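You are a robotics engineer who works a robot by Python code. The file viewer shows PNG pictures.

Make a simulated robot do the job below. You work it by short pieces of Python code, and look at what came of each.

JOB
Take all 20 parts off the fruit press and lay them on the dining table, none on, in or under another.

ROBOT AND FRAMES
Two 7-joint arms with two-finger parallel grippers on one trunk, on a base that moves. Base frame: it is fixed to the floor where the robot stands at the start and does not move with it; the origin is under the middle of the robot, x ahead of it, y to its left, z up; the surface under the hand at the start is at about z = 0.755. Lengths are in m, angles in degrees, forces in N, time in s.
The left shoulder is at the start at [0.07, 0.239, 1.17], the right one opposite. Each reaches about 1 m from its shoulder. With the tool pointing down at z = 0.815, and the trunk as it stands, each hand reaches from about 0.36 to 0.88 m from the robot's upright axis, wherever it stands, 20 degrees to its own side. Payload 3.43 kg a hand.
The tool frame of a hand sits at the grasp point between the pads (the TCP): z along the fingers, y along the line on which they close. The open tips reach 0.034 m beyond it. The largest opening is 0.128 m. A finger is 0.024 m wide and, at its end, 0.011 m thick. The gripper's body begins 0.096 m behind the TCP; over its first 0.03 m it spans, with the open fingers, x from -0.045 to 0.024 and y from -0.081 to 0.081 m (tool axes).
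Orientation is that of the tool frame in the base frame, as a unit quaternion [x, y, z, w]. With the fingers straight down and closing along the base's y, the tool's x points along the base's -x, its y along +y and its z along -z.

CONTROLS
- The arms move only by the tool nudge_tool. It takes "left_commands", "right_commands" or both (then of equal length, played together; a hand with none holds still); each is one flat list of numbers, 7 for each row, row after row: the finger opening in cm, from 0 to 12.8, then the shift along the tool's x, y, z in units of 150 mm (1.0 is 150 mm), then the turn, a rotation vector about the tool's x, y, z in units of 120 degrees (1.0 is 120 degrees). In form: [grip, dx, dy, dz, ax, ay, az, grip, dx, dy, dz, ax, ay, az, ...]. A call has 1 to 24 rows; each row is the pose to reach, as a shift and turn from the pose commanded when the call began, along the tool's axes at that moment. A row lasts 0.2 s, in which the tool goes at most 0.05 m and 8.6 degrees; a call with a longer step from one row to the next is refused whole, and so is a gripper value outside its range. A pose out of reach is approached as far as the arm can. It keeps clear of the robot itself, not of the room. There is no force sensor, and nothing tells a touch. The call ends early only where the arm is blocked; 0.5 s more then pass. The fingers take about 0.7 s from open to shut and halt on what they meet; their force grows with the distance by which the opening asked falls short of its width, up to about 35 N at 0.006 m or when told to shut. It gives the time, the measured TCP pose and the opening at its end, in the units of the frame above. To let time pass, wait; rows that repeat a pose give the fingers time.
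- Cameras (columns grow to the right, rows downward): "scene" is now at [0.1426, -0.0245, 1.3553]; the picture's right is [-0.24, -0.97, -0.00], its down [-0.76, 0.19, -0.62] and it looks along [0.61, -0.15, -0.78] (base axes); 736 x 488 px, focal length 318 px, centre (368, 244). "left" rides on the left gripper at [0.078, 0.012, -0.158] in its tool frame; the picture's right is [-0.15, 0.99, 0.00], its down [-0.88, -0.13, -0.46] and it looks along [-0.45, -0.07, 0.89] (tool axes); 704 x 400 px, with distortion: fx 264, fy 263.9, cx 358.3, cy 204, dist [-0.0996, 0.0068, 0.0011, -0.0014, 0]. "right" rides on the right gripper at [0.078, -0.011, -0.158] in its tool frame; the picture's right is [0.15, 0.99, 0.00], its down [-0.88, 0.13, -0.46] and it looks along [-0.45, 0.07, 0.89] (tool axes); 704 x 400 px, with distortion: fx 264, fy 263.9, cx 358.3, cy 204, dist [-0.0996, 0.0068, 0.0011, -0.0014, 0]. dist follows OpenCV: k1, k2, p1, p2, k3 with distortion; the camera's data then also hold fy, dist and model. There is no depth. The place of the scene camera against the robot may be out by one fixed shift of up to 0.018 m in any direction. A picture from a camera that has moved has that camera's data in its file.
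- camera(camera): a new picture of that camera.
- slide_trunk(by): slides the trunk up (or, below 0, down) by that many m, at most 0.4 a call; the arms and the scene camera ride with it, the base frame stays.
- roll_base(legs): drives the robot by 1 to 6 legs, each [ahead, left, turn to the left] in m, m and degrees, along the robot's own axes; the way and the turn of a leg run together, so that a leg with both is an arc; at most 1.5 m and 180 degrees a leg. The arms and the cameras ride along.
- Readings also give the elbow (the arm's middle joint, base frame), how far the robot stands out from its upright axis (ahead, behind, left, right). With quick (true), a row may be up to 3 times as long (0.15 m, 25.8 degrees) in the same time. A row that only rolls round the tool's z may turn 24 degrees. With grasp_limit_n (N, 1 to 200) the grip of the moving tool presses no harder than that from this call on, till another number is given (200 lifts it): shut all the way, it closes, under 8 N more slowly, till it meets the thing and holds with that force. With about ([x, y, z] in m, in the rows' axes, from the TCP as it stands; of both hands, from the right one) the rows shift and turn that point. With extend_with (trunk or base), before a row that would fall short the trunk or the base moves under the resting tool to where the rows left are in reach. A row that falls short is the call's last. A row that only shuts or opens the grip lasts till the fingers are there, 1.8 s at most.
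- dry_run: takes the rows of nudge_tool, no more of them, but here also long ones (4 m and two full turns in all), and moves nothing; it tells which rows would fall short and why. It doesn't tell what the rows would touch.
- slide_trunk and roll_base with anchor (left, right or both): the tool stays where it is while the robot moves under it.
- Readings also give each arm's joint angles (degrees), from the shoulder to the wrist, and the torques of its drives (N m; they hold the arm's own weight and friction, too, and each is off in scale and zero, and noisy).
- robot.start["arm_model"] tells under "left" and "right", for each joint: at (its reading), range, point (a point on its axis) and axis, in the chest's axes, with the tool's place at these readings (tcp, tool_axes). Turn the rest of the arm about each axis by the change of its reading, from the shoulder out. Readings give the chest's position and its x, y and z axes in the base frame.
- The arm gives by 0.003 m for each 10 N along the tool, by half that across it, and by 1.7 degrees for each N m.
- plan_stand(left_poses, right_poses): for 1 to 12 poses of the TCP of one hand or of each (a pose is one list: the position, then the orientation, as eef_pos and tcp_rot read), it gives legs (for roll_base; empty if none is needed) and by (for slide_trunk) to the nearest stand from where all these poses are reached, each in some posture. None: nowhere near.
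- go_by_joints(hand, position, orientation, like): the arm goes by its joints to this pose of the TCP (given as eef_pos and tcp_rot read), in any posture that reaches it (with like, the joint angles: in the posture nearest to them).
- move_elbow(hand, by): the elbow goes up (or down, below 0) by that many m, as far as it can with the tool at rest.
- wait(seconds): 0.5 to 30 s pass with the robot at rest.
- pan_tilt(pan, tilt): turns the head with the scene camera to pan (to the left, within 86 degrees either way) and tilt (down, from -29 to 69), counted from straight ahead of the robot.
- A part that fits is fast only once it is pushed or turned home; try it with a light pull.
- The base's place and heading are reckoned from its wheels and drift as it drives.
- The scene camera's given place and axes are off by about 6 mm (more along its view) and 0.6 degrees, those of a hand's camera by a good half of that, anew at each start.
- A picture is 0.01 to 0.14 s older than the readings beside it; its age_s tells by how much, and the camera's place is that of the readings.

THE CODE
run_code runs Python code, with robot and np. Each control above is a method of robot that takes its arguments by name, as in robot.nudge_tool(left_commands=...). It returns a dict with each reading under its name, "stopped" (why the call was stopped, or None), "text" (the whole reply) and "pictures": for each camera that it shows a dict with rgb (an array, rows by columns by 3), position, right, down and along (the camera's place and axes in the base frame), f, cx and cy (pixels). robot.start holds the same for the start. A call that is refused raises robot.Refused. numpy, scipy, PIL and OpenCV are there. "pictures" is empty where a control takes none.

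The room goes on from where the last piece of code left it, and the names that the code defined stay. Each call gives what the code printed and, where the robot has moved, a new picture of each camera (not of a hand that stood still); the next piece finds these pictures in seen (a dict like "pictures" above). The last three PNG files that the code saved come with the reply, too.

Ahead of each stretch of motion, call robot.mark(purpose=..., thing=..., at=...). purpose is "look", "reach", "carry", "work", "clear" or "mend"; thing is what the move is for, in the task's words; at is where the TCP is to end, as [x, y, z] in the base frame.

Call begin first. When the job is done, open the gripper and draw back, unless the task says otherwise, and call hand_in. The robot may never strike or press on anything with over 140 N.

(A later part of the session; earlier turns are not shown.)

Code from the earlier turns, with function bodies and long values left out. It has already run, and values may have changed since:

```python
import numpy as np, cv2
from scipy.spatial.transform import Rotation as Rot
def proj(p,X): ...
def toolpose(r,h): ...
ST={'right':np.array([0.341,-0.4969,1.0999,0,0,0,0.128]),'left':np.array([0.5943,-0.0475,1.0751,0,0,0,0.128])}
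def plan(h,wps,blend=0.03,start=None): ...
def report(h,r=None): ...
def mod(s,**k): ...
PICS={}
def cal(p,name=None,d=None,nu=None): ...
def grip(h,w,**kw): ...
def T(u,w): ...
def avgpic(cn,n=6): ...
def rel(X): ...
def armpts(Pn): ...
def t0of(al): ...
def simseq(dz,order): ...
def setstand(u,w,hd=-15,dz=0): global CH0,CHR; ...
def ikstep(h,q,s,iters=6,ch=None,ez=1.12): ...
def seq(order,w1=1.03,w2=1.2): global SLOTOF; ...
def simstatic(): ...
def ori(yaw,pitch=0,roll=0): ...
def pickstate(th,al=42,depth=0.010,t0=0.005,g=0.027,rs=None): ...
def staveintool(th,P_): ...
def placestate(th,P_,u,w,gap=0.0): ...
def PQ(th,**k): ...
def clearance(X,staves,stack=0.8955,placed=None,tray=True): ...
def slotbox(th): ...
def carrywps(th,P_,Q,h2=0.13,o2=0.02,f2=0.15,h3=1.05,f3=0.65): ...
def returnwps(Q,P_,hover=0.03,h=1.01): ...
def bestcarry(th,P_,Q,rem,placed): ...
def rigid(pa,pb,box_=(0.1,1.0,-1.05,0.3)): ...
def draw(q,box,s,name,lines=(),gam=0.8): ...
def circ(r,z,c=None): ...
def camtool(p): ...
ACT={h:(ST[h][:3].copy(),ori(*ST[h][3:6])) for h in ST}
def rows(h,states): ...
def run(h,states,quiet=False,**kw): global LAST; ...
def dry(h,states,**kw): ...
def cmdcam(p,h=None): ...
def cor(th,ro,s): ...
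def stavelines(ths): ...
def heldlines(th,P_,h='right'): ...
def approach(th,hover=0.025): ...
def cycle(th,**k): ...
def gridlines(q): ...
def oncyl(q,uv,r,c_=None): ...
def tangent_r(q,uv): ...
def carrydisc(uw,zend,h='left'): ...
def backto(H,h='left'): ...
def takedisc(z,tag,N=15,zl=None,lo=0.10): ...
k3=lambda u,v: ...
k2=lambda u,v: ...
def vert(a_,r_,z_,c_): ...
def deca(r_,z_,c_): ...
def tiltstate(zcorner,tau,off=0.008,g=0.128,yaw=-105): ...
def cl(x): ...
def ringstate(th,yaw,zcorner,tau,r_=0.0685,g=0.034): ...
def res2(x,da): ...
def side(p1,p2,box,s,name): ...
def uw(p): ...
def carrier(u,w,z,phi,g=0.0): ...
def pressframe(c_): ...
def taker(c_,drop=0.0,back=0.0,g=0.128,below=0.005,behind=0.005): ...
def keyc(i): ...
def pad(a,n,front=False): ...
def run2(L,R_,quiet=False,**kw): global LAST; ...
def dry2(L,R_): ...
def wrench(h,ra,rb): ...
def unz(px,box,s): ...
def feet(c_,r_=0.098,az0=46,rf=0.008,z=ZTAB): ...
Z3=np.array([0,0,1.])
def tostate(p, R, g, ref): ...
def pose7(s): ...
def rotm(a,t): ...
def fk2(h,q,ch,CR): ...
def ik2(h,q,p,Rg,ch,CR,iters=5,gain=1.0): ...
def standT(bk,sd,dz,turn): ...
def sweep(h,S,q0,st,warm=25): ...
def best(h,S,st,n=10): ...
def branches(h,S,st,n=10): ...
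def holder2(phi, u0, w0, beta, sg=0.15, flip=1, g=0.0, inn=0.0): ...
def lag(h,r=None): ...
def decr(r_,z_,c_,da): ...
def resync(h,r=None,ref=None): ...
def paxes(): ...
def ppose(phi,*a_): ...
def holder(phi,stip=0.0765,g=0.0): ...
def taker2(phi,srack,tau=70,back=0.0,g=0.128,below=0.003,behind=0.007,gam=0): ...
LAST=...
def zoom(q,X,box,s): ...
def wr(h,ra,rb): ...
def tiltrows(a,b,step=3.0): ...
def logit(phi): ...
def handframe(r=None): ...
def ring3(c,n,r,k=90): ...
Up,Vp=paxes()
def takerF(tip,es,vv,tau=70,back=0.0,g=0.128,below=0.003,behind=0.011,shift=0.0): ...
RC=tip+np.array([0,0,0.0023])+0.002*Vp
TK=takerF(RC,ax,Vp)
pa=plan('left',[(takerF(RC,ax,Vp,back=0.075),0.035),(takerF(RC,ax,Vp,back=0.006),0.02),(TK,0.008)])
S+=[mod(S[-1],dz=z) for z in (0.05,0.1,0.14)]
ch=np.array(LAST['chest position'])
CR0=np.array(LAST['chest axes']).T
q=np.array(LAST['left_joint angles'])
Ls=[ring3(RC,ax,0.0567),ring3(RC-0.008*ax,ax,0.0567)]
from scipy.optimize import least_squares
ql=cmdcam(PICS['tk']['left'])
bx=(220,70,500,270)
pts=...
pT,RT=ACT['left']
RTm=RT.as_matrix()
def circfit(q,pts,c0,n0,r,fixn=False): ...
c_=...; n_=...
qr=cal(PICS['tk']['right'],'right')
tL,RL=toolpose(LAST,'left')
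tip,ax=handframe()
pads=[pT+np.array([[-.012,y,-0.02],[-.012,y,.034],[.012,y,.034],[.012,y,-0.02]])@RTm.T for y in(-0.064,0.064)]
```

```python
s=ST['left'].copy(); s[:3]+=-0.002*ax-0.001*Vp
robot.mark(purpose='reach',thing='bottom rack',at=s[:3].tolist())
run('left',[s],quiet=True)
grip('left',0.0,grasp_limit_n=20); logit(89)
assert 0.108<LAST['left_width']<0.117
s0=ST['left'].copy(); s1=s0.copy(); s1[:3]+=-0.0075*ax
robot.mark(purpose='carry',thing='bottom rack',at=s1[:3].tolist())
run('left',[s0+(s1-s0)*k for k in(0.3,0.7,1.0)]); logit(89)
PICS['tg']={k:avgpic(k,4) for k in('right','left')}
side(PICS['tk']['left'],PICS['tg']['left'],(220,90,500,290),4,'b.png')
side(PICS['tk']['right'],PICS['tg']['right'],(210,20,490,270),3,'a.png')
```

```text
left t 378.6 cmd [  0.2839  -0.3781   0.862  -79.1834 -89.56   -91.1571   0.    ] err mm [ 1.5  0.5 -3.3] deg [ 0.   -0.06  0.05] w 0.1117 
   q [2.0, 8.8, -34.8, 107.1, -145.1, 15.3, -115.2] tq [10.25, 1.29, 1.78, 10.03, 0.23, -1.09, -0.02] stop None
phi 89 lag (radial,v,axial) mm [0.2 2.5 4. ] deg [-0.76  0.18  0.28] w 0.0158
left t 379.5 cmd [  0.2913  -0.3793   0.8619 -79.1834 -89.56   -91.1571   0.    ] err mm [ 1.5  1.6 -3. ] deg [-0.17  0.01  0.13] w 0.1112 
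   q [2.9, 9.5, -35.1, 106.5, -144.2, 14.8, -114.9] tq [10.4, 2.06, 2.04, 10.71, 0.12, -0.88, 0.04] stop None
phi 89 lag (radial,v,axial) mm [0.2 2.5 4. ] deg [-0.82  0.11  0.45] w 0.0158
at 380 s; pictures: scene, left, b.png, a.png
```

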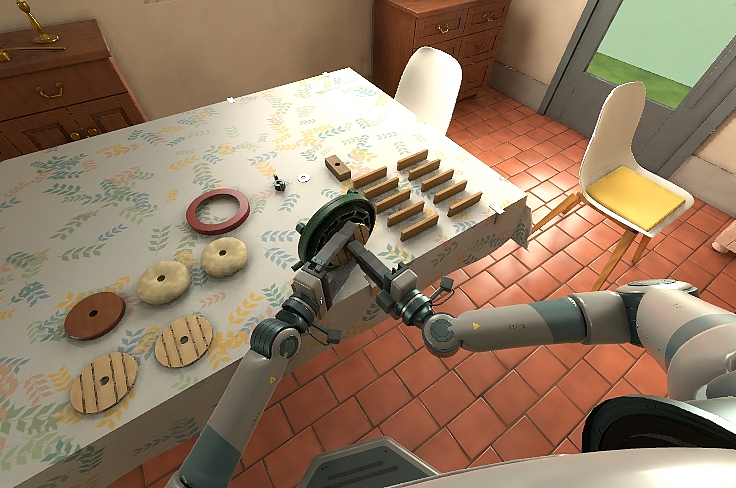

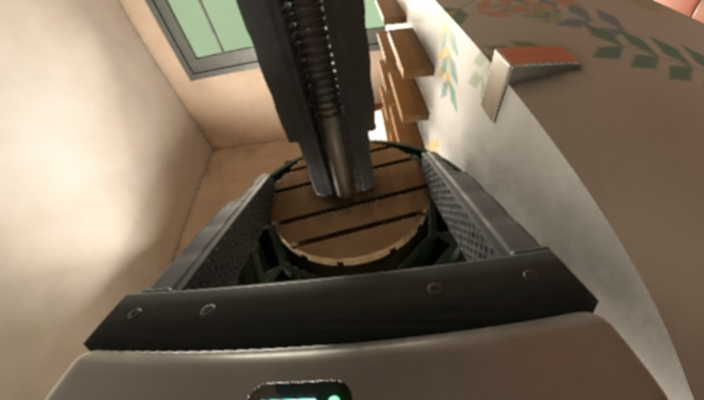

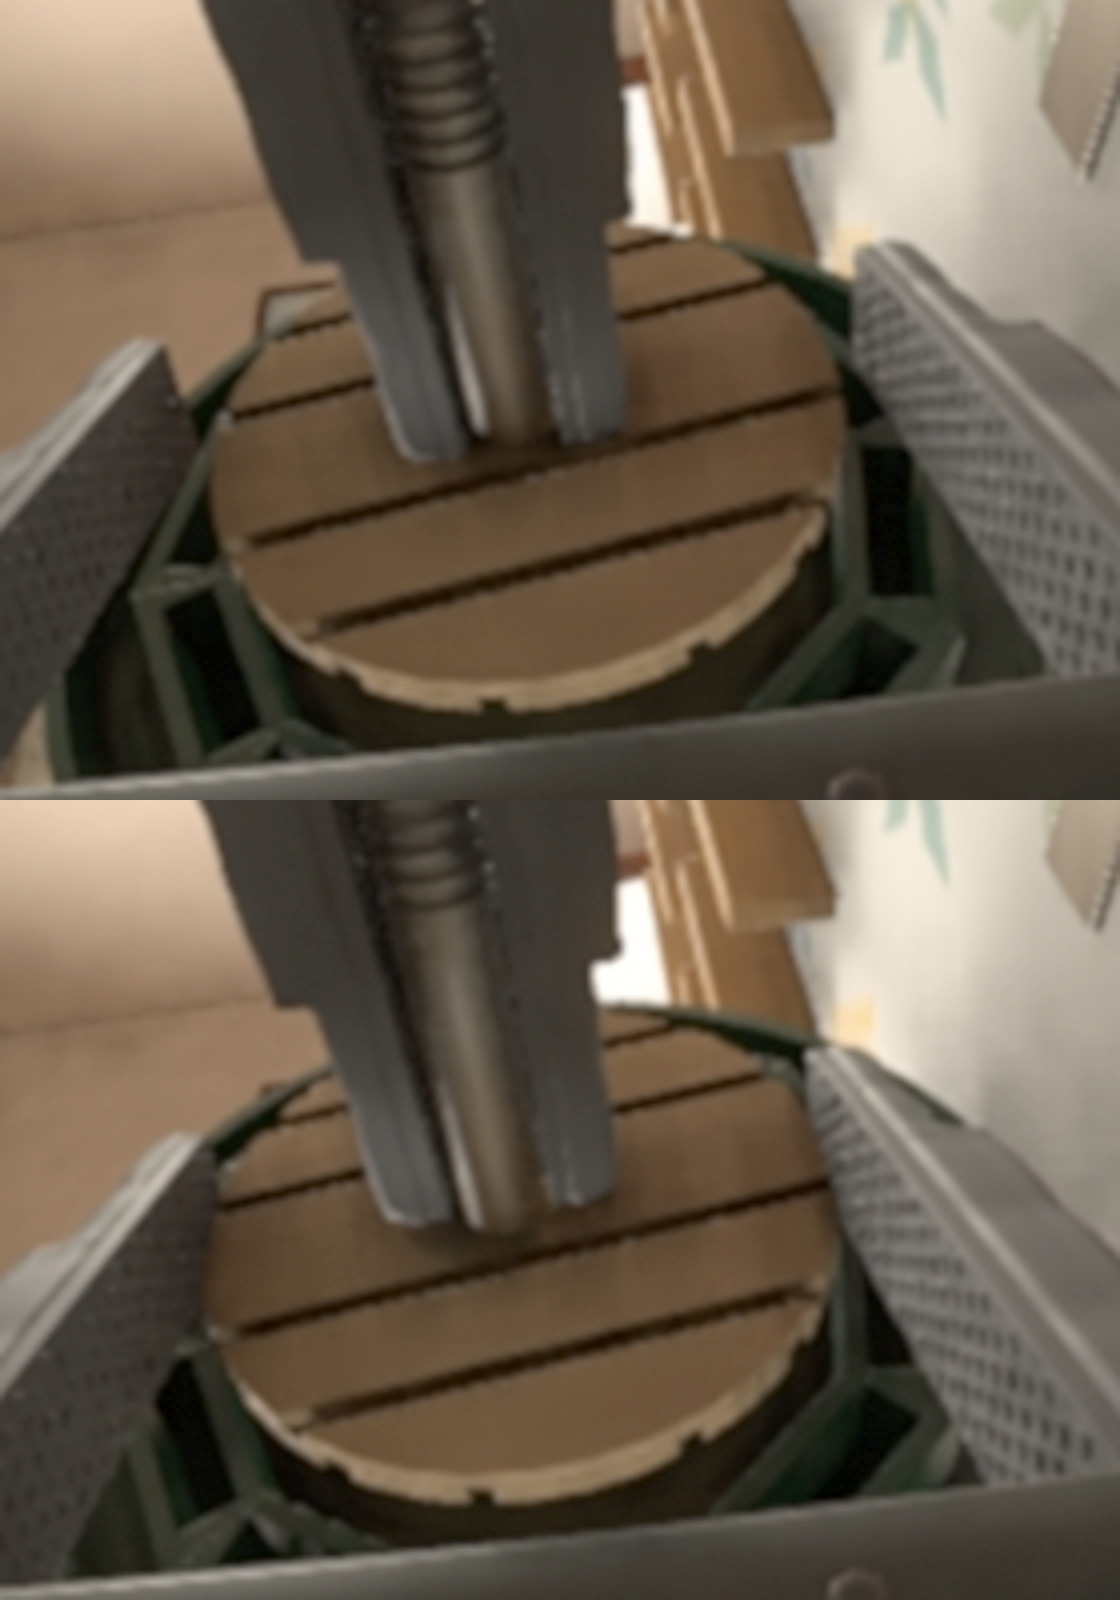

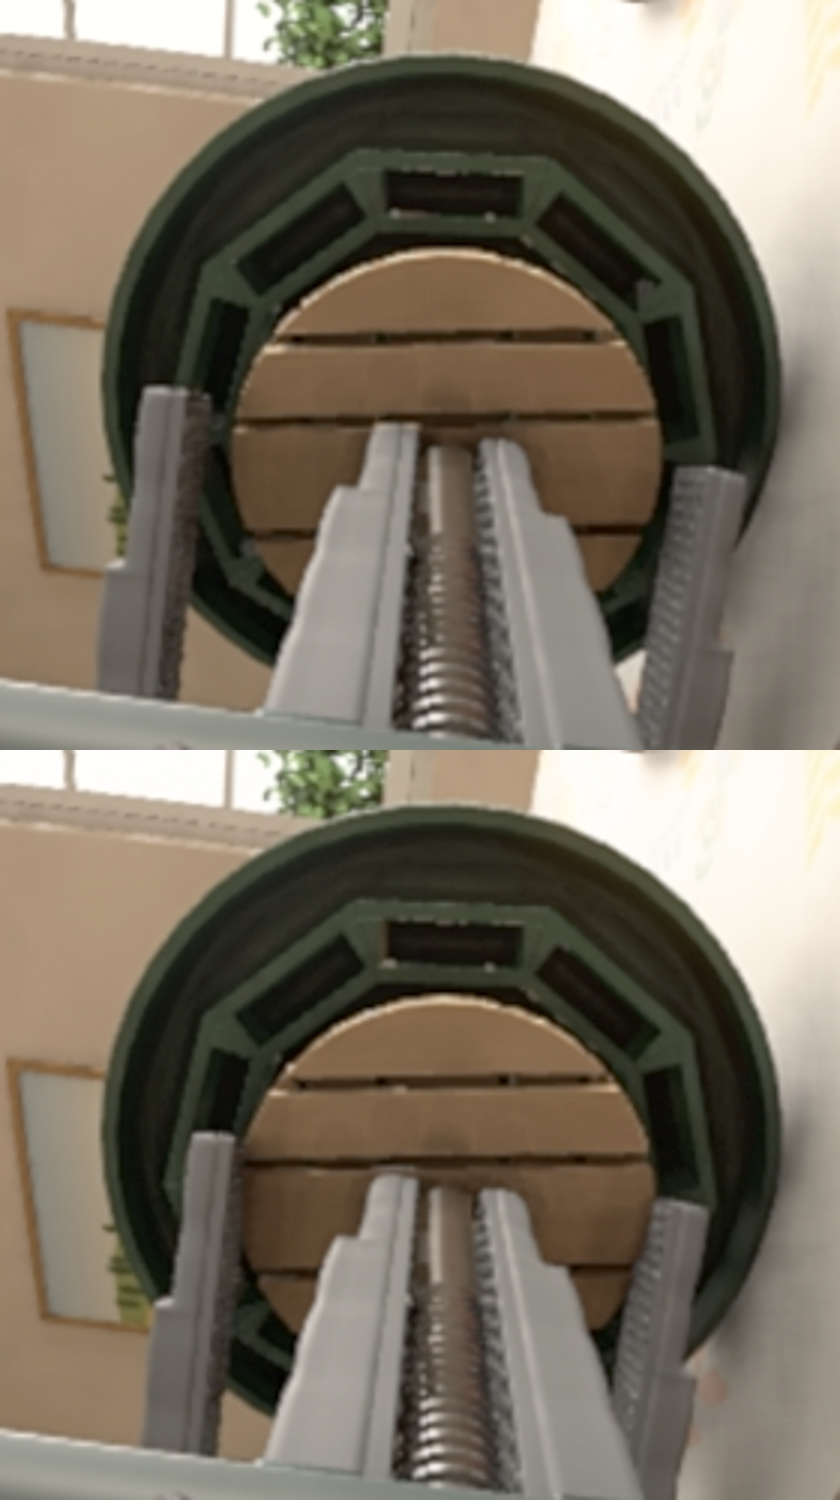

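```python
hR=holder(89); RRc=ori(*hR[3:6]); L0=ST['left'].copy()
relp=RRc.inv().apply(L0[:3]-hR[:3]); relR=RRc.inv()*ori(*L0[3:6])
def dv(phi): return -0.008*np.clip((60-phi)/25,0,1)
def hold2(phi):
    s=holder(phi); s[:3]+=dv(phi)*Vp; return s
CK=[89,60,36,18,0]; CA=[0,-0.0015,-0.003,-0.004,-0.004]; CV=[0,0,-0.003,-0.003,-0.003]; CR_=[0,0,0,0,0]
def follow(phi):
    h_=hold2(phi); R_=ori(*h_[3:6]); O,er,es=ppose(phi); f=lambda A:np.interp(-phi,[-k for k in CK],A)
    p=h_[:3]+R_.apply(relp)+f(CA)*es+f(CV)*Vp+f(CR_)*er
    return tostate(p,R_*relR,0.0,[0,0,0,-95,-80,-135])
def relstate():
    tip,ax=handframe(); tL,RL=toolpose(LAST,'left'); tR,RR=toolpose(LAST,'right')
    c=tL+RL@np.array([-0.004,0,0.022]); d_=RR.T@(c-tip)
    print('rack centre from right tips (v,radial,gap) mm',np.round(np.array([-d_[0],d_[1],d_[2]])*1000,1),'widths',LAST['left_width'],LAST['right_width'],'elbow',LAST['left_elbow'])
relstate(); print(follow(89),L0)
allp=np.linspace(85,0,20); r=dry2([follow(p) for p in allp],[hold2(p) for p in allp]); assert 'every row' in r['text']
ph=tiltrows(89,55,2.5)
robot.mark(purpose='work',thing='fruit press, set upright again with the bottom rack held',at=hold2(55)[:3].tolist())
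run2([follow(p) for p in ph],[hold2(p) for p in ph]); logit(55); relstate()
PICS['b55']={k:avgpic(k,3) for k in('right','left')}
side(PICS['tg']['left'],PICS['b55']['left'],(220,90,500,290),4,'b.png')
side(PICS['tg']['right'],PICS['b55']['right'],(210,20,490,270),3,'a.png')
```

```text
rack centre from right tips (v,radial,gap) mm [ 0.2  0.4 10.2] widths 0.1112 0.0158 elbow [0.1291, 0.1718, 0.8209]
[  0.2913  -0.3793   0.8619 -79.1834 -89.56   -91.1571   0.    ] [  0.2913  -0.3793   0.8619 -79.1834 -89.56   -91.1571   0.    ]
every row is in reach
left t 383.1 cmd [   0.3615   -0.394     0.8775  -82.7451  -78.1655 -123.4361    0.    ] err mm [ 3.   0.8 -3.1] deg [0.14 0.04 0.13] w 0.1112 
   q [9.4, 3.0, -21.2, 106.3, -137.4, 42.7, -90.6] tq [14.44, -1.45, 1.23, 11.56, 0.43, -1.04, -0.07] stop None
right t 383.1 cmd [   0.3332   -0.4093    0.8924 -370.      -55.      -90.        0.    ] err mm [3.2 2.2 1.7] deg [1.12 1.52 0.54] w 0.0158 
   q [61.7, 39.6, -90.8, 123.5, 10.3, -62.5, -15.7] tq [18.49, 6.24, 6.72, 3.1, -0.87, -1.02, -0.39] stop None
phi 55 lag (radial,v,axial) mm [-3.   2.7 -1.3] deg [-0.93  1.69 -0.38] w 0.0158
rack centre from right tips (v,radial,gap) mm [-1.3  0.4  9.6] widths 0.1112 0.0158 elbow [0.1472, 0.1064, 0.8265]
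at 383 s; pictures: scene, right, left, b.png, a.png
```

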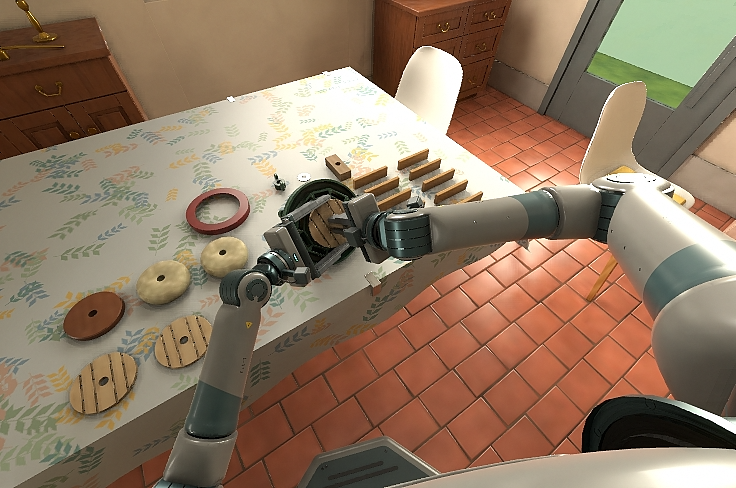

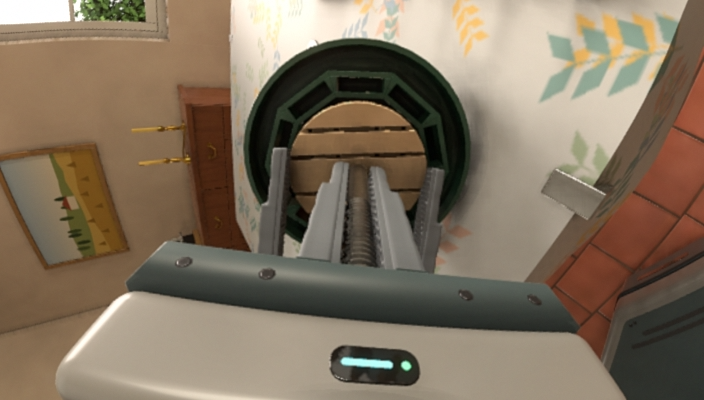

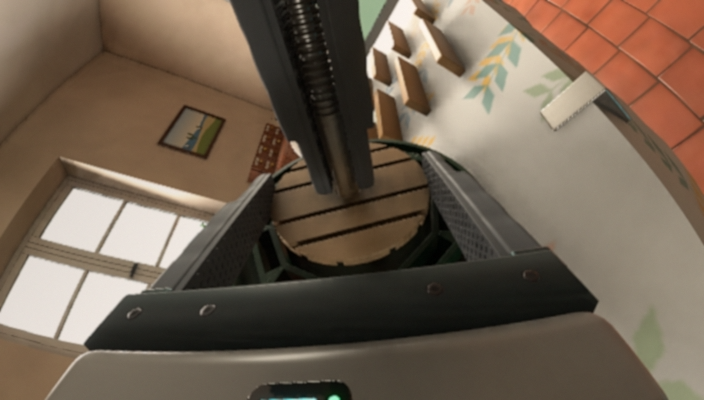

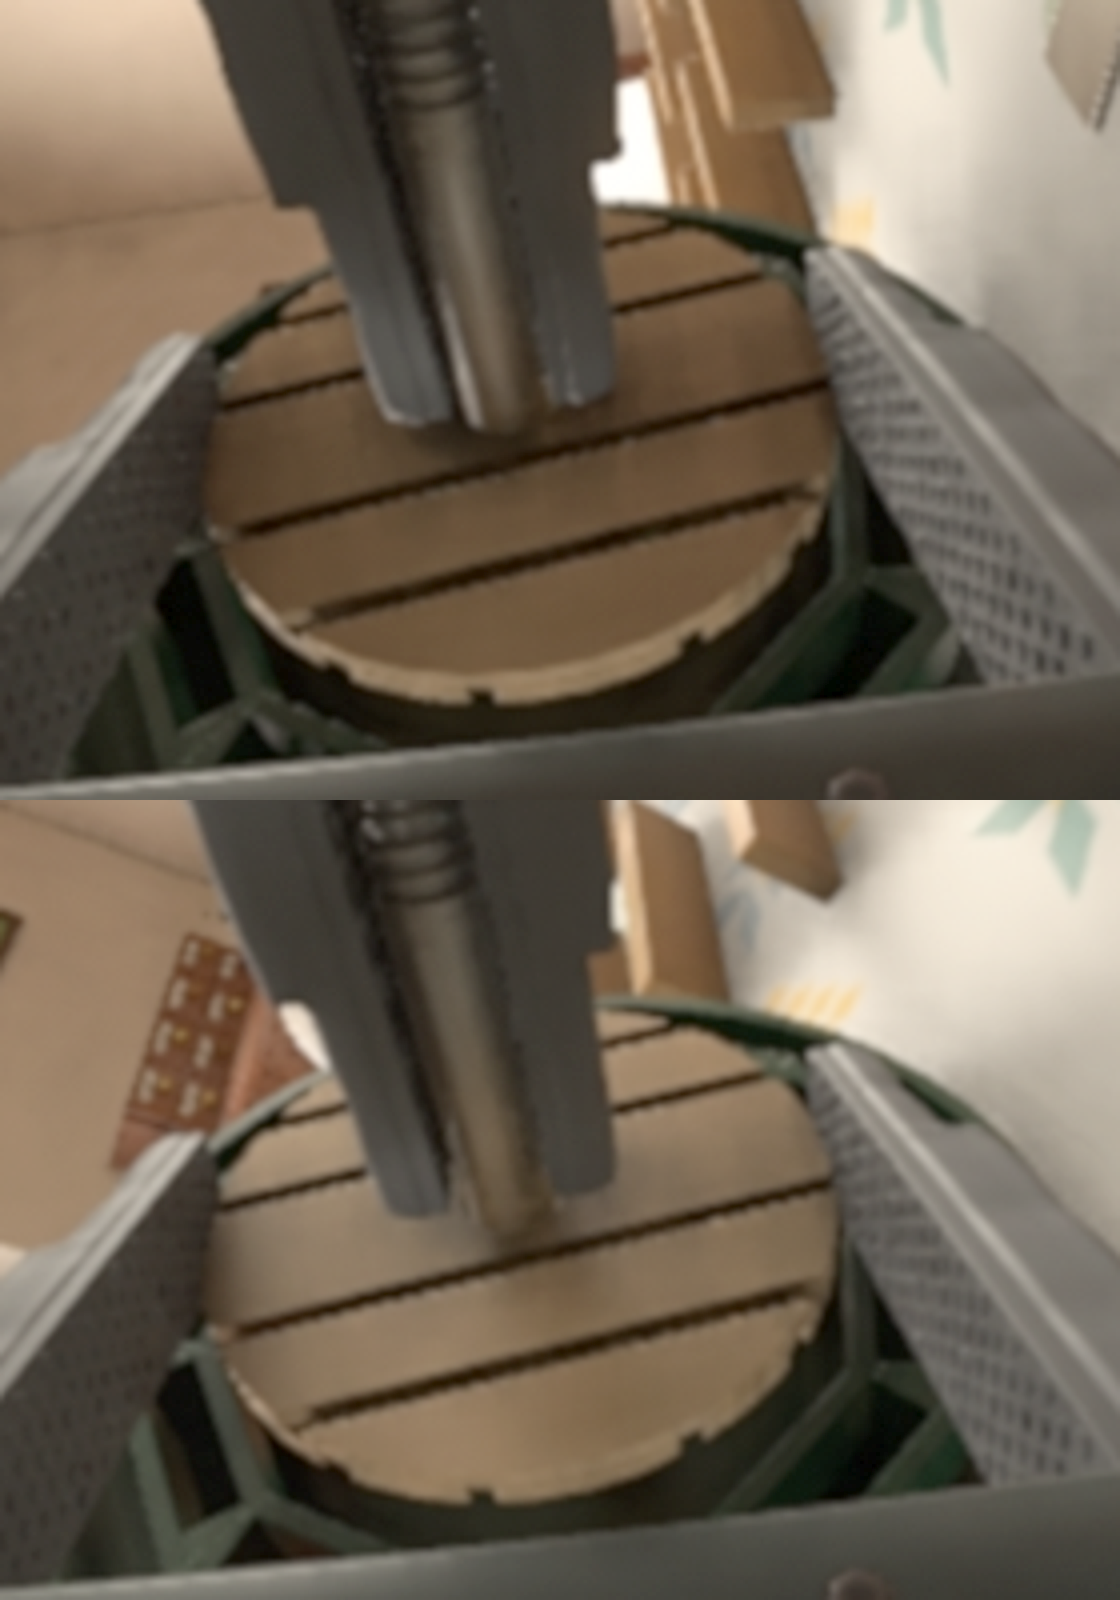

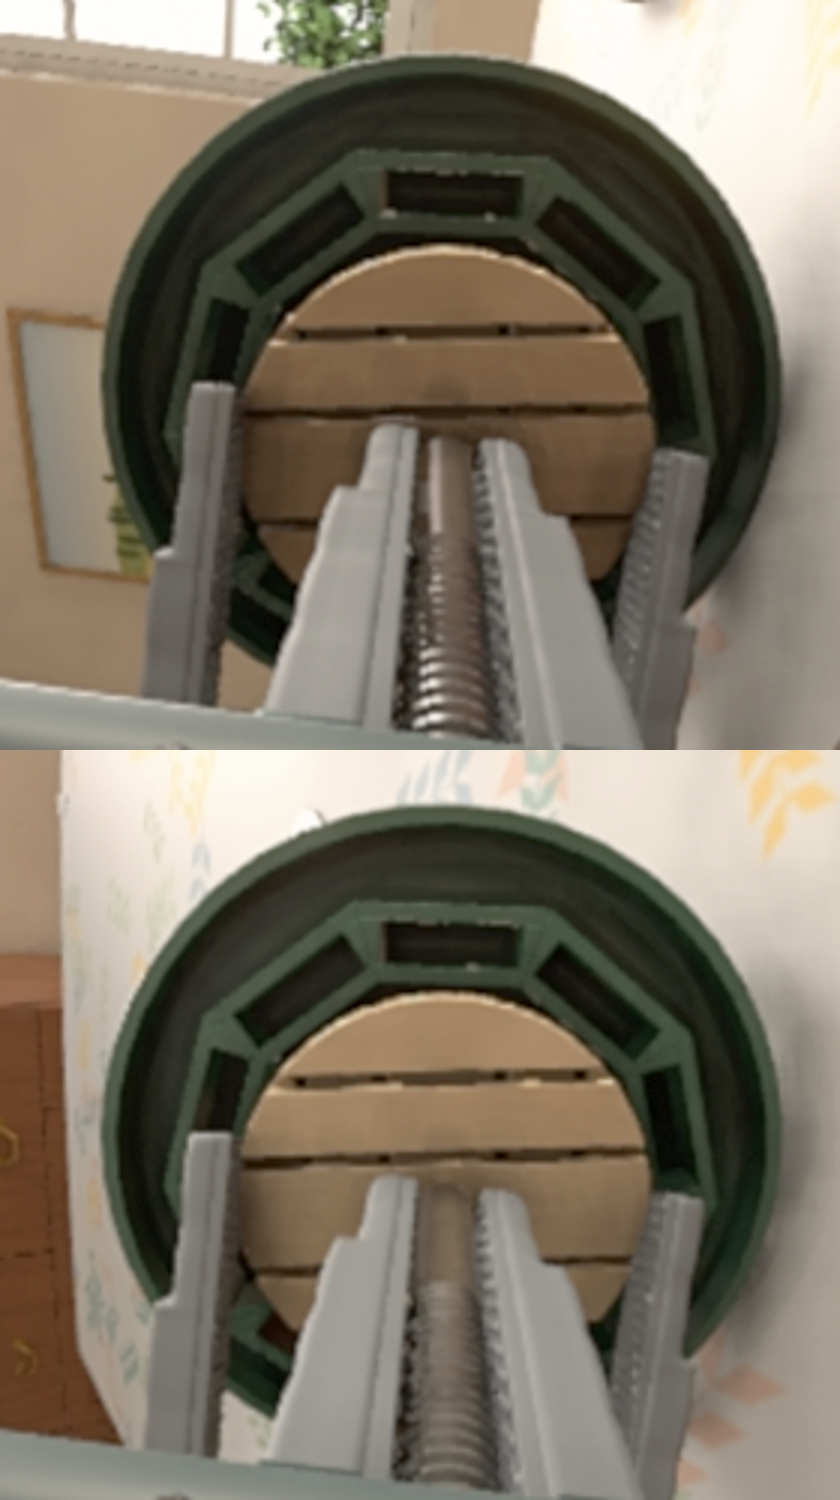

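```python
ph=tiltrows(55,22,2.2)
robot.mark(purpose='work',thing='fruit press, set upright again with the bottom rack held',at=hold2(22)[:3].tolist())
run2([follow(p) for p in ph],[hold2(p) for p in ph]); logit(22); relstate()
PICS['b22']={k:avgpic(k,3) for k in('right','left')}
side(PICS['b55']['left'],PICS['b22']['left'],(220,90,500,290),4,'b.png')
side(PICS['b55']['right'],PICS['b22']['right'],(210,20,490,270),3,'a.png')
```

```text
left t 387.0 cmd [   0.4256   -0.4142    0.8588  -91.9747  -70.7241 -156.8729    0.    ] err mm [-0.1  2.  -4.2] deg [ 0.35  0.41 -0.19] w 0.1112 
   q [20.2, 2.0, -14.2, 92.1, -125.3, 57.5, -70.7] tq [24.19, -0.26, 2.55, 12.13, 0.68, -2.76, -0.07] stop None
right t 387.0 cmd [   0.409    -0.4291    0.8868 -370.      -22.      -90.        0.    ] err mm [2.5 0.7 0.4] deg [-0.06  2.8   0.1 ] w 0.0158 
   q [78.4, 23.7, -92.3, 93.6, 63.4, -70.1, -41.2] tq [25.32, 4.34, 9.42, 1.76, -0.2, -0.31, -0.01] stop None
phi 22 lag (radial,v,axial) mm [-2.3  1.2 -0.5] deg [0.47 2.75 0.3 ] w 0.0158
rack centre from right tips (v,radial,gap) mm [-0.3  0.1 12. ] widths 0.1112 0.0158 elbow [0.2066, 0.0593, 0.851]
at 387 s; pictures: scene, right, left, b.png, a.png
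```

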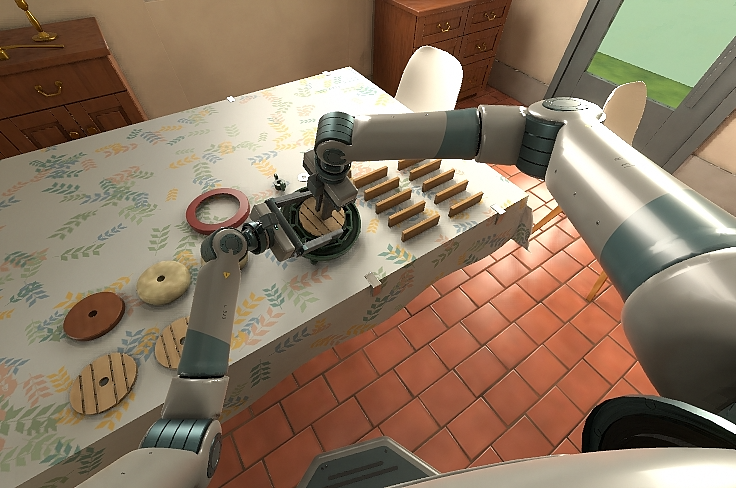

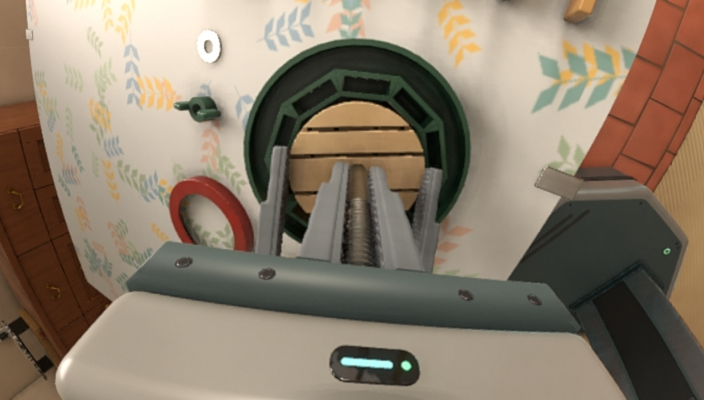

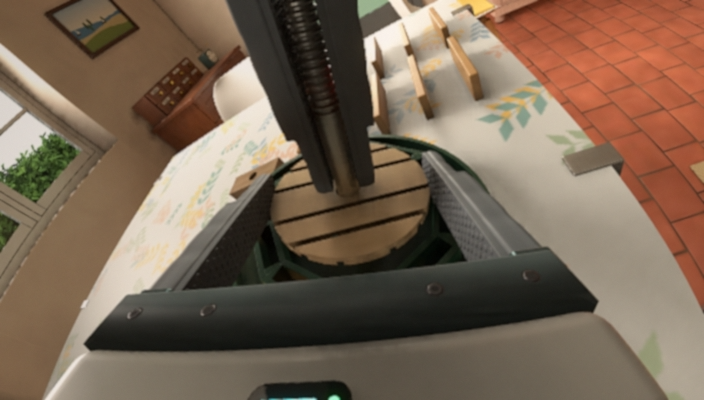

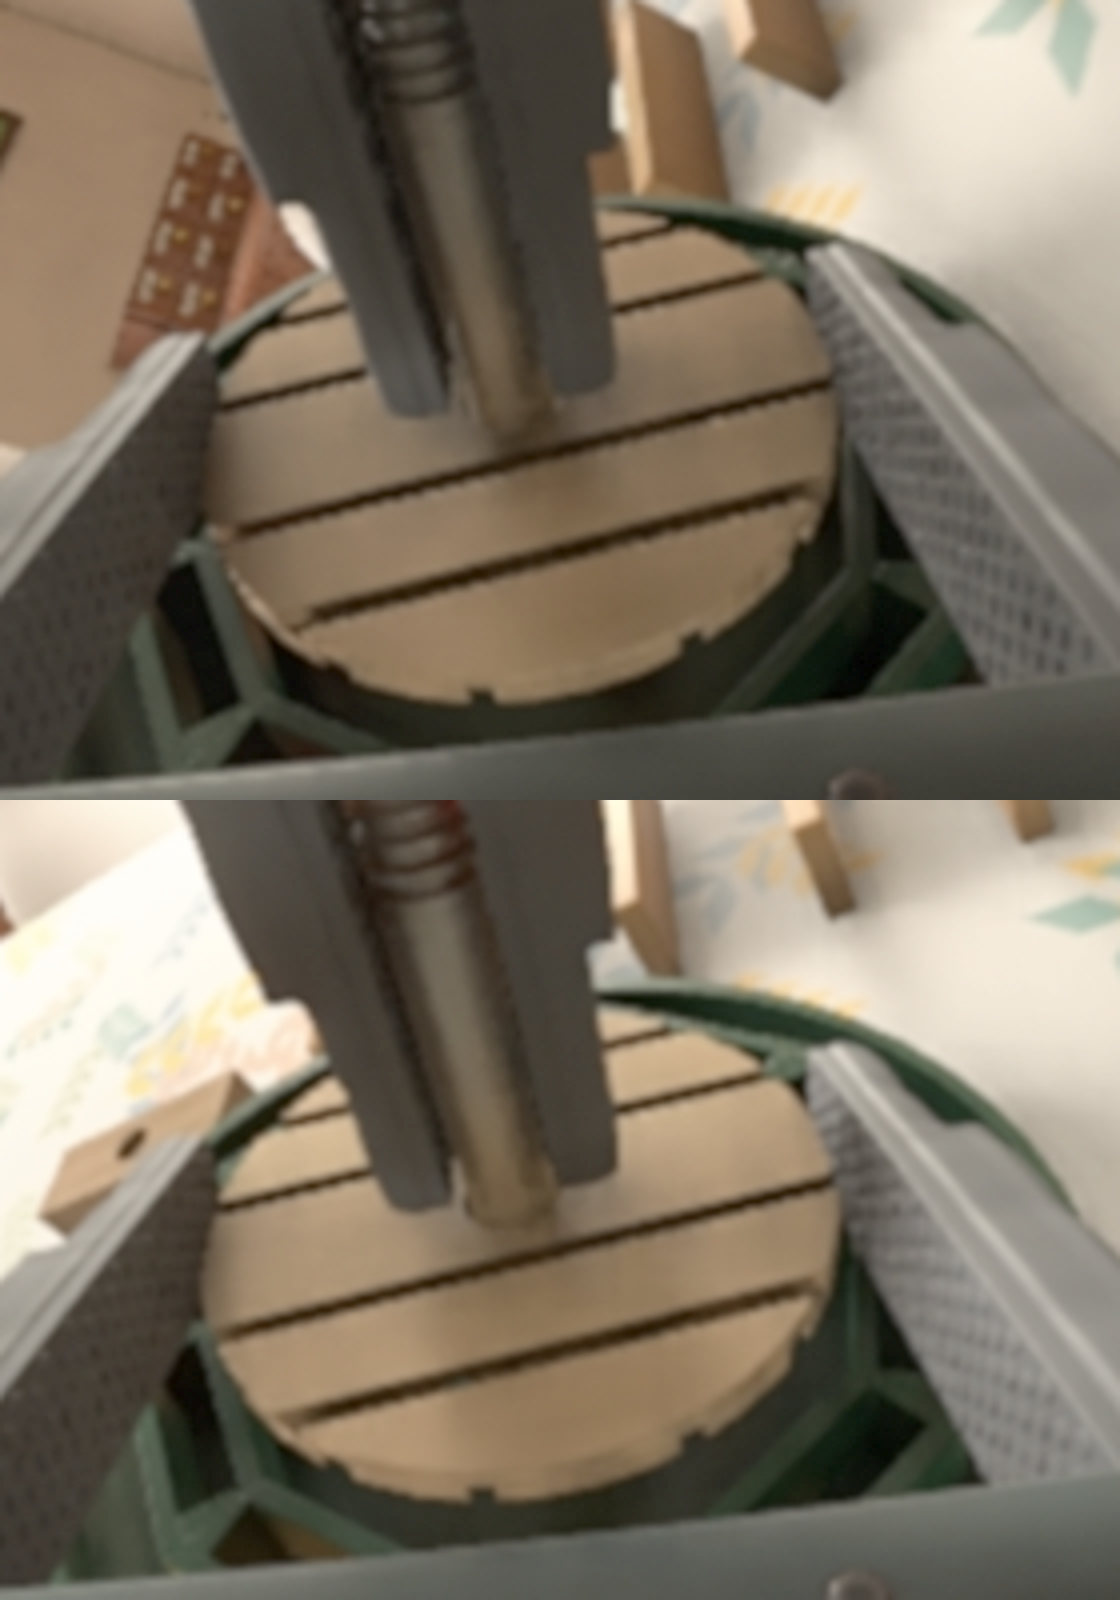

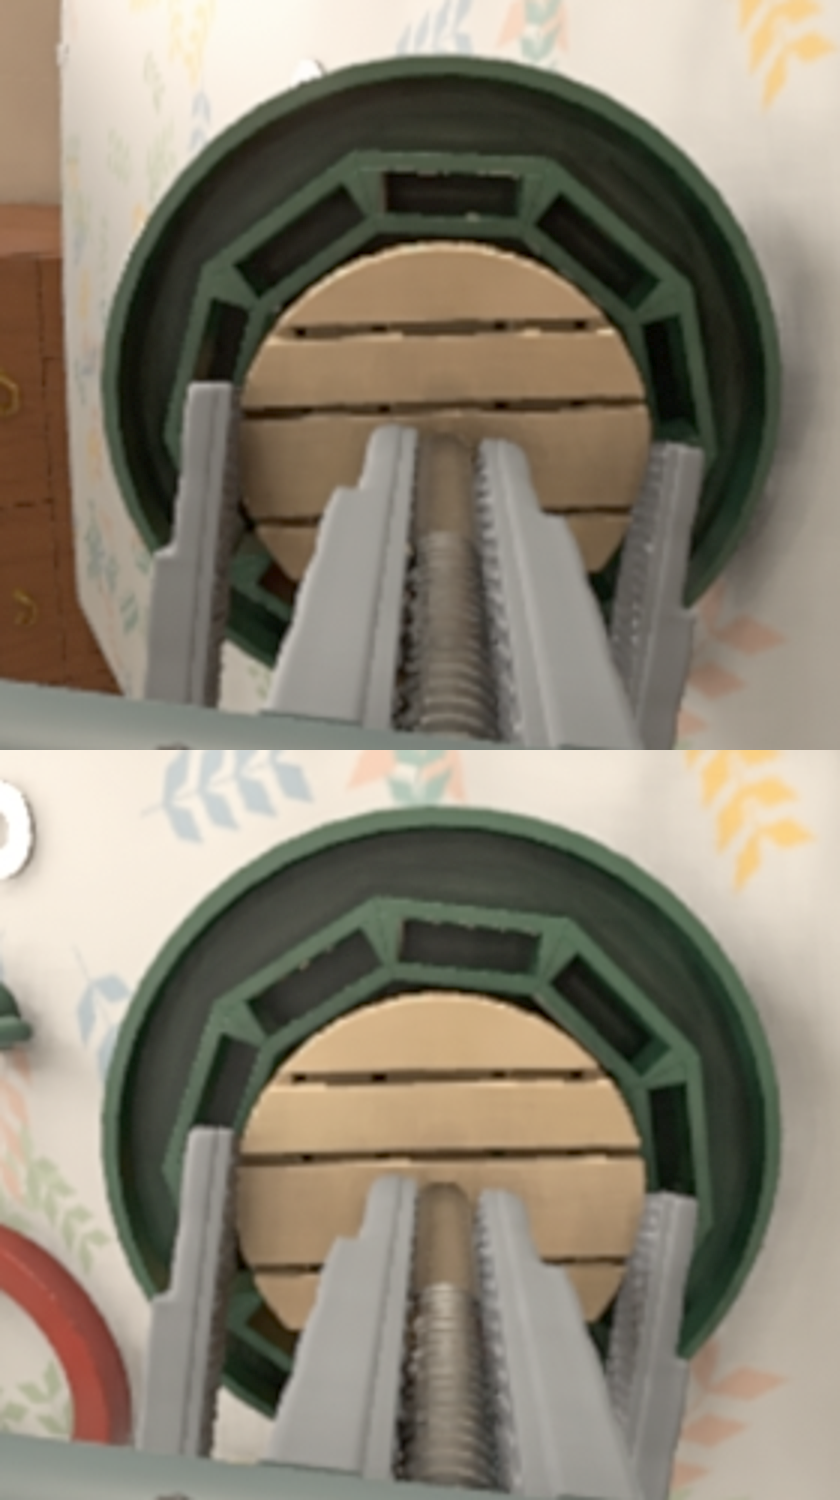

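```python
CA=[0,-0.0015,-0.003,-0.004,-0.002]
ph=np.r_[tiltrows(22,0,1.8)]
robot.mark(purpose='work',thing='fruit press, set upright again with the bottom rack held',at=hold2(0)[:3].tolist())
run2([follow(p) for p in ph],[hold2(p) for p in ph]); logit(0); relstate()
PICS['b0']={k:avgpic(k,4) for k in('right','left')}
side(PICS['b22']['left'],PICS['b0']['left'],(220,90,500,290),4,'b.png')
side(PICS['t0']['right'],PICS['b0']['right'],(180,0,620,270),3,'a.png')
```

```text
left t 390.6 cmd [   0.4605   -0.4203    0.8367 -100.0905  -69.1792 -180.2546    0.    ] err mm [-1.3 -0.4 -2.6] deg [-0.17  0.22 -0.36] w 0.1112 
   q [27.2, 1.3, -9.9, 77.7, -115.9, 64.6, -62.4] tq [23.85, 3.78, 3.45, 10.01, 0.19, -2.14, 0.09] stop None
right t 390.6 cmd [   0.4553   -0.4373    0.866  -370.       -0.      -90.        0.    ] err mm [ 0.2 -0.9 -0.3] deg [-0.41 -0.05  0.18] w 0.0158 
   q [79.7, 8.6, -92.3, 60.4, 82.3, -80.8, -62.7] tq [29.93, -2.19, 10.81, -1.07, 2.2, -1.74, -0.88] stop None
phi 0 lag (radial,v,axial) mm [-0.4 -0.8 -0.3] deg [ 0.4  -0.12  0.18] w 0.0158
rack centre from right tips (v,radial,gap) mm [-1.  -0.3  9.1] widths 0.1112 0.0158 elbow [0.2437, 0.0302, 0.8743]
at 391 s; pictures: scene, right, left, b.png, a.png
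```

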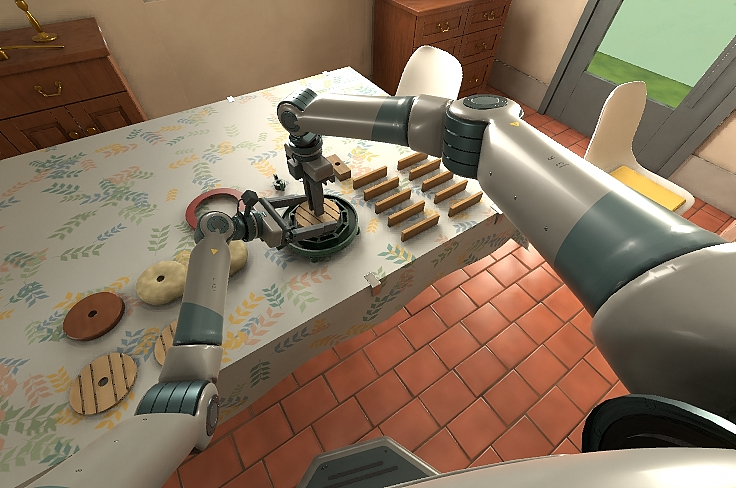

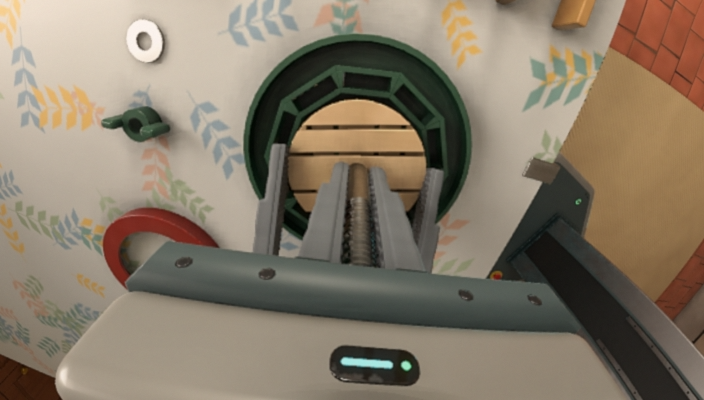

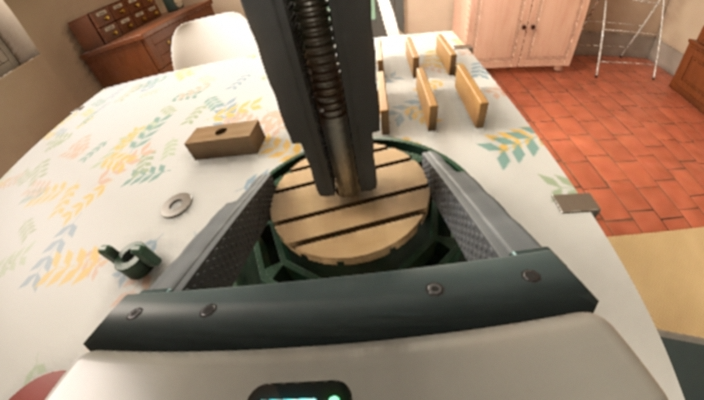

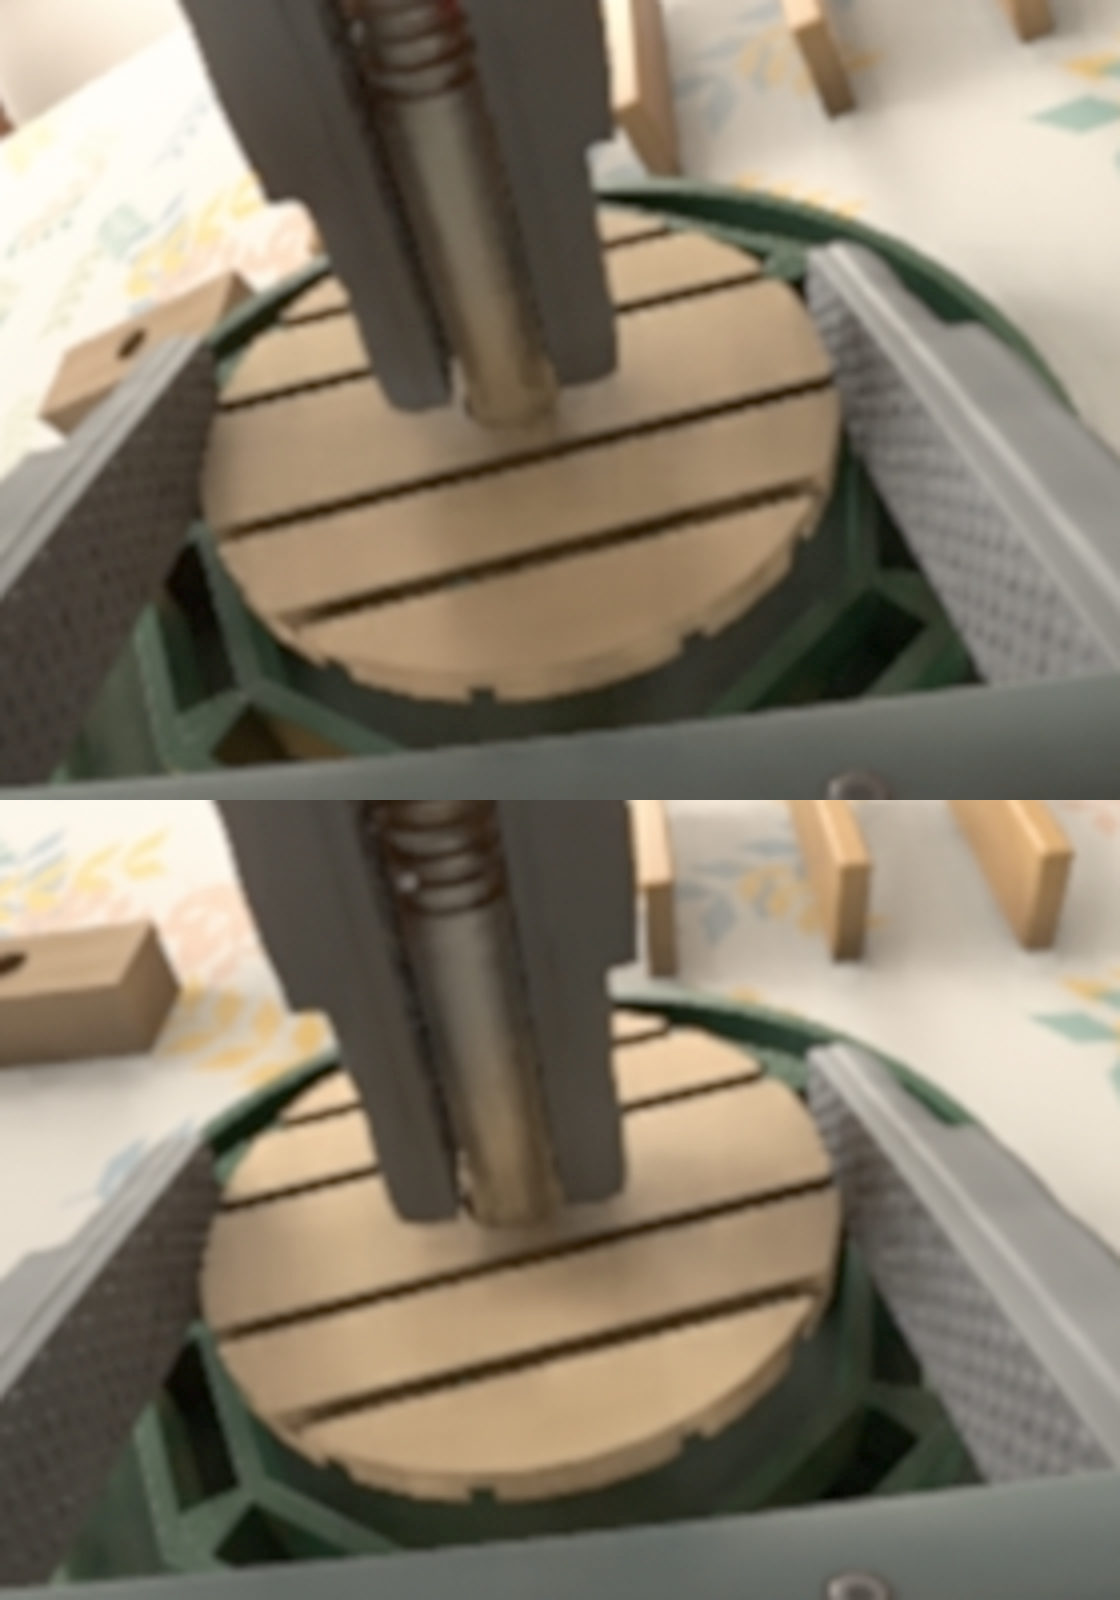

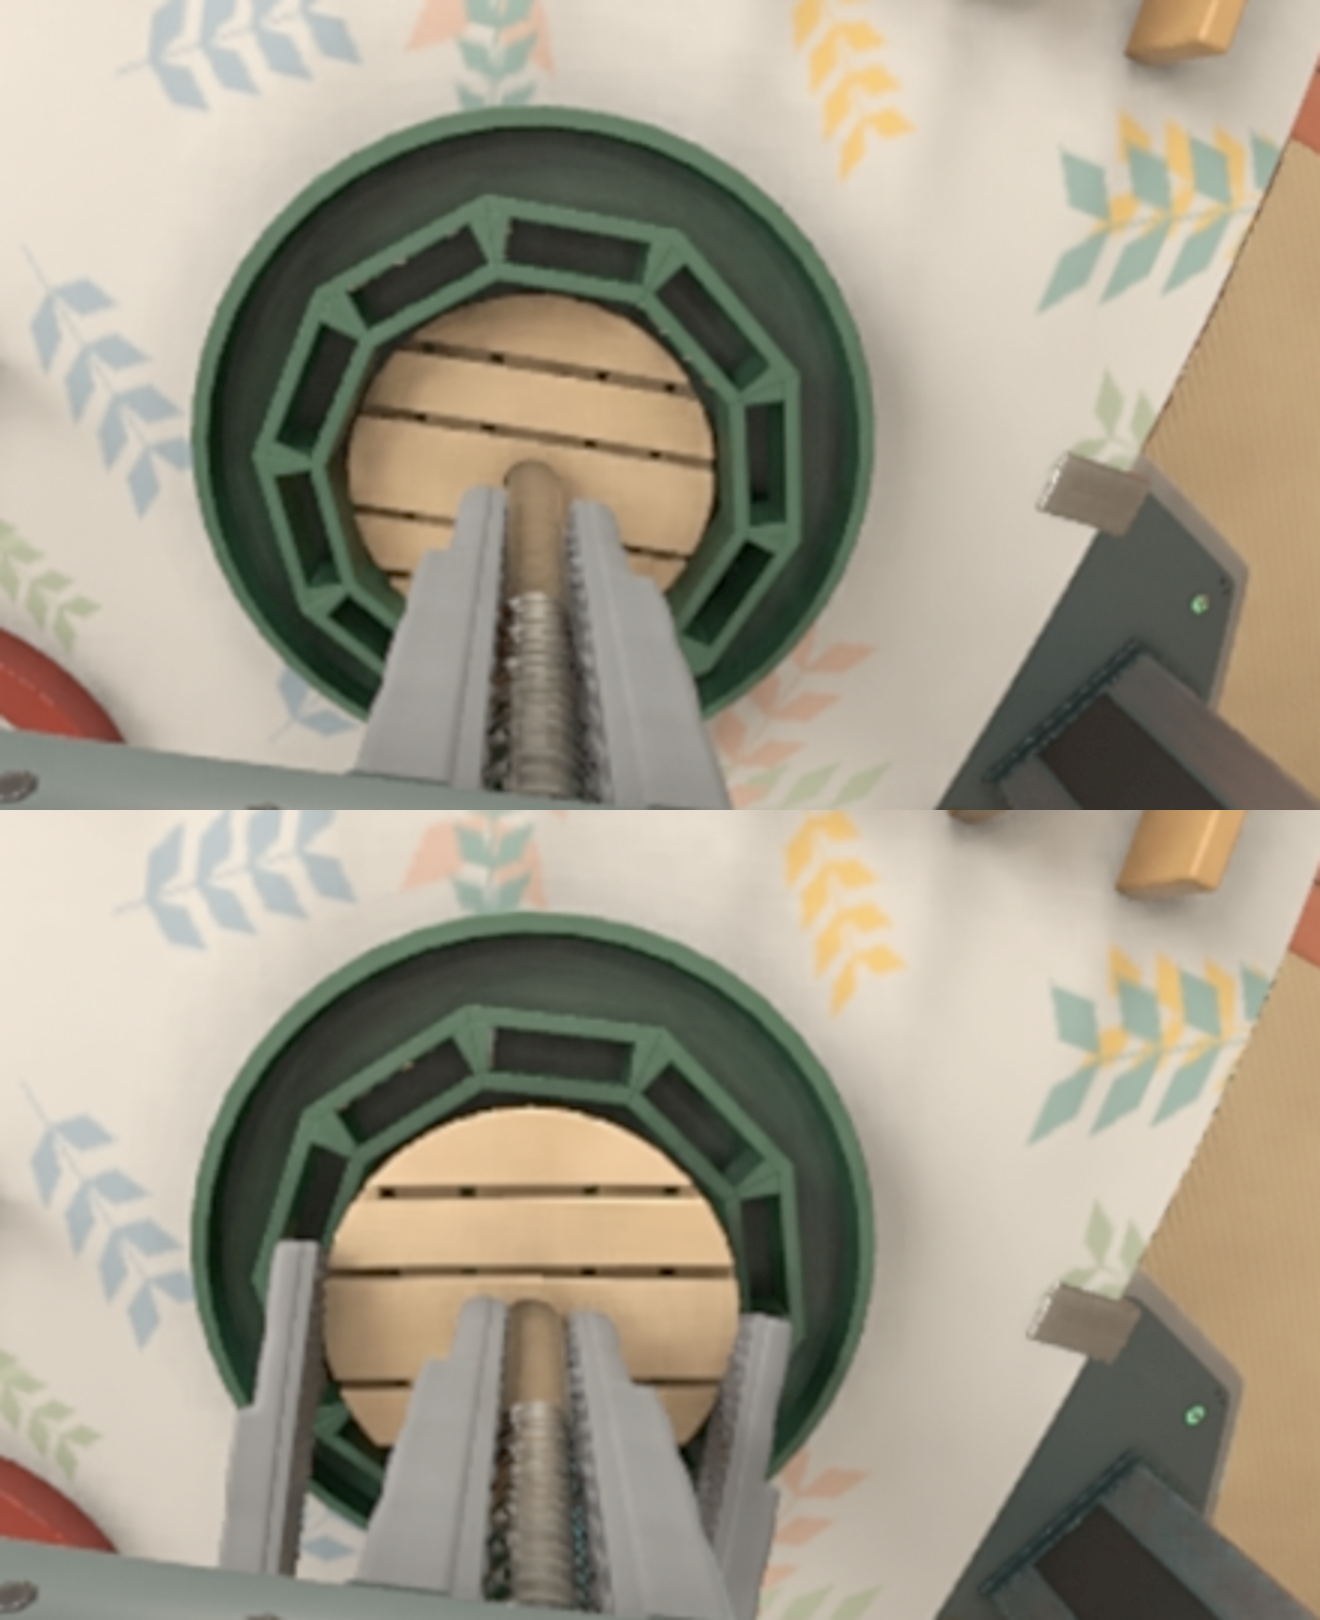

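```python
s=ST['right']; U1=mod(s,z=1.03,g=0.045); PK=mod(U1,x=T(0.02,0.98)[0],y=T(0.02,0.98)[1],z=1.04)
pr=plan('right',[(U1,0.035),(PK,0.045)],start=mod(s,g=0.045))
r=dry('right',pr); assert 'every row' in r['text']
robot.mark(purpose='clear',thing='spindle of the fruit press',at=PK[:3].tolist())
grip('right',0.045,quiet=True); assert LAST['right_width']>0.04
run('right',pr); report('left')
PICS['rel']={k:avgpic(k,4) for k in('left','scene')}
side(PICS['b0']['left'],PICS['rel']['left'],(220,90,500,290),4,'b.png')
```

```text
every row is in reach
right t 394.3 cmd [   0.2001   -0.613     1.04   -370.       -0.      -90.        0.045 ] err mm [-0.8  0.6  0.4] deg [-0.09 -0.07  0.02] w 0.045 
   q [91.3, 50.8, -86.0, 99.8, 91.3, -93.9, -66.3] tq [23.99, -0.16, 10.6, 0.17, 0.14, 0.14, 0.0] stop None
left t 394.3 cmd [   0.4605   -0.4203    0.8367 -100.0905  -69.1792 -180.2546    0.    ] err mm [ 0.8 -2.4 -3.3] deg [-0.06  0.19 -0.25] w 0.1112 
   q [27.3, 1.2, -9.7, 77.2, -115.9, 64.6, -62.7] tq [23.49, 2.36, 4.44, 10.93, 0.56, -1.55, 0.07] stop None
at 394 s; pictures: scene, right, b.png
```

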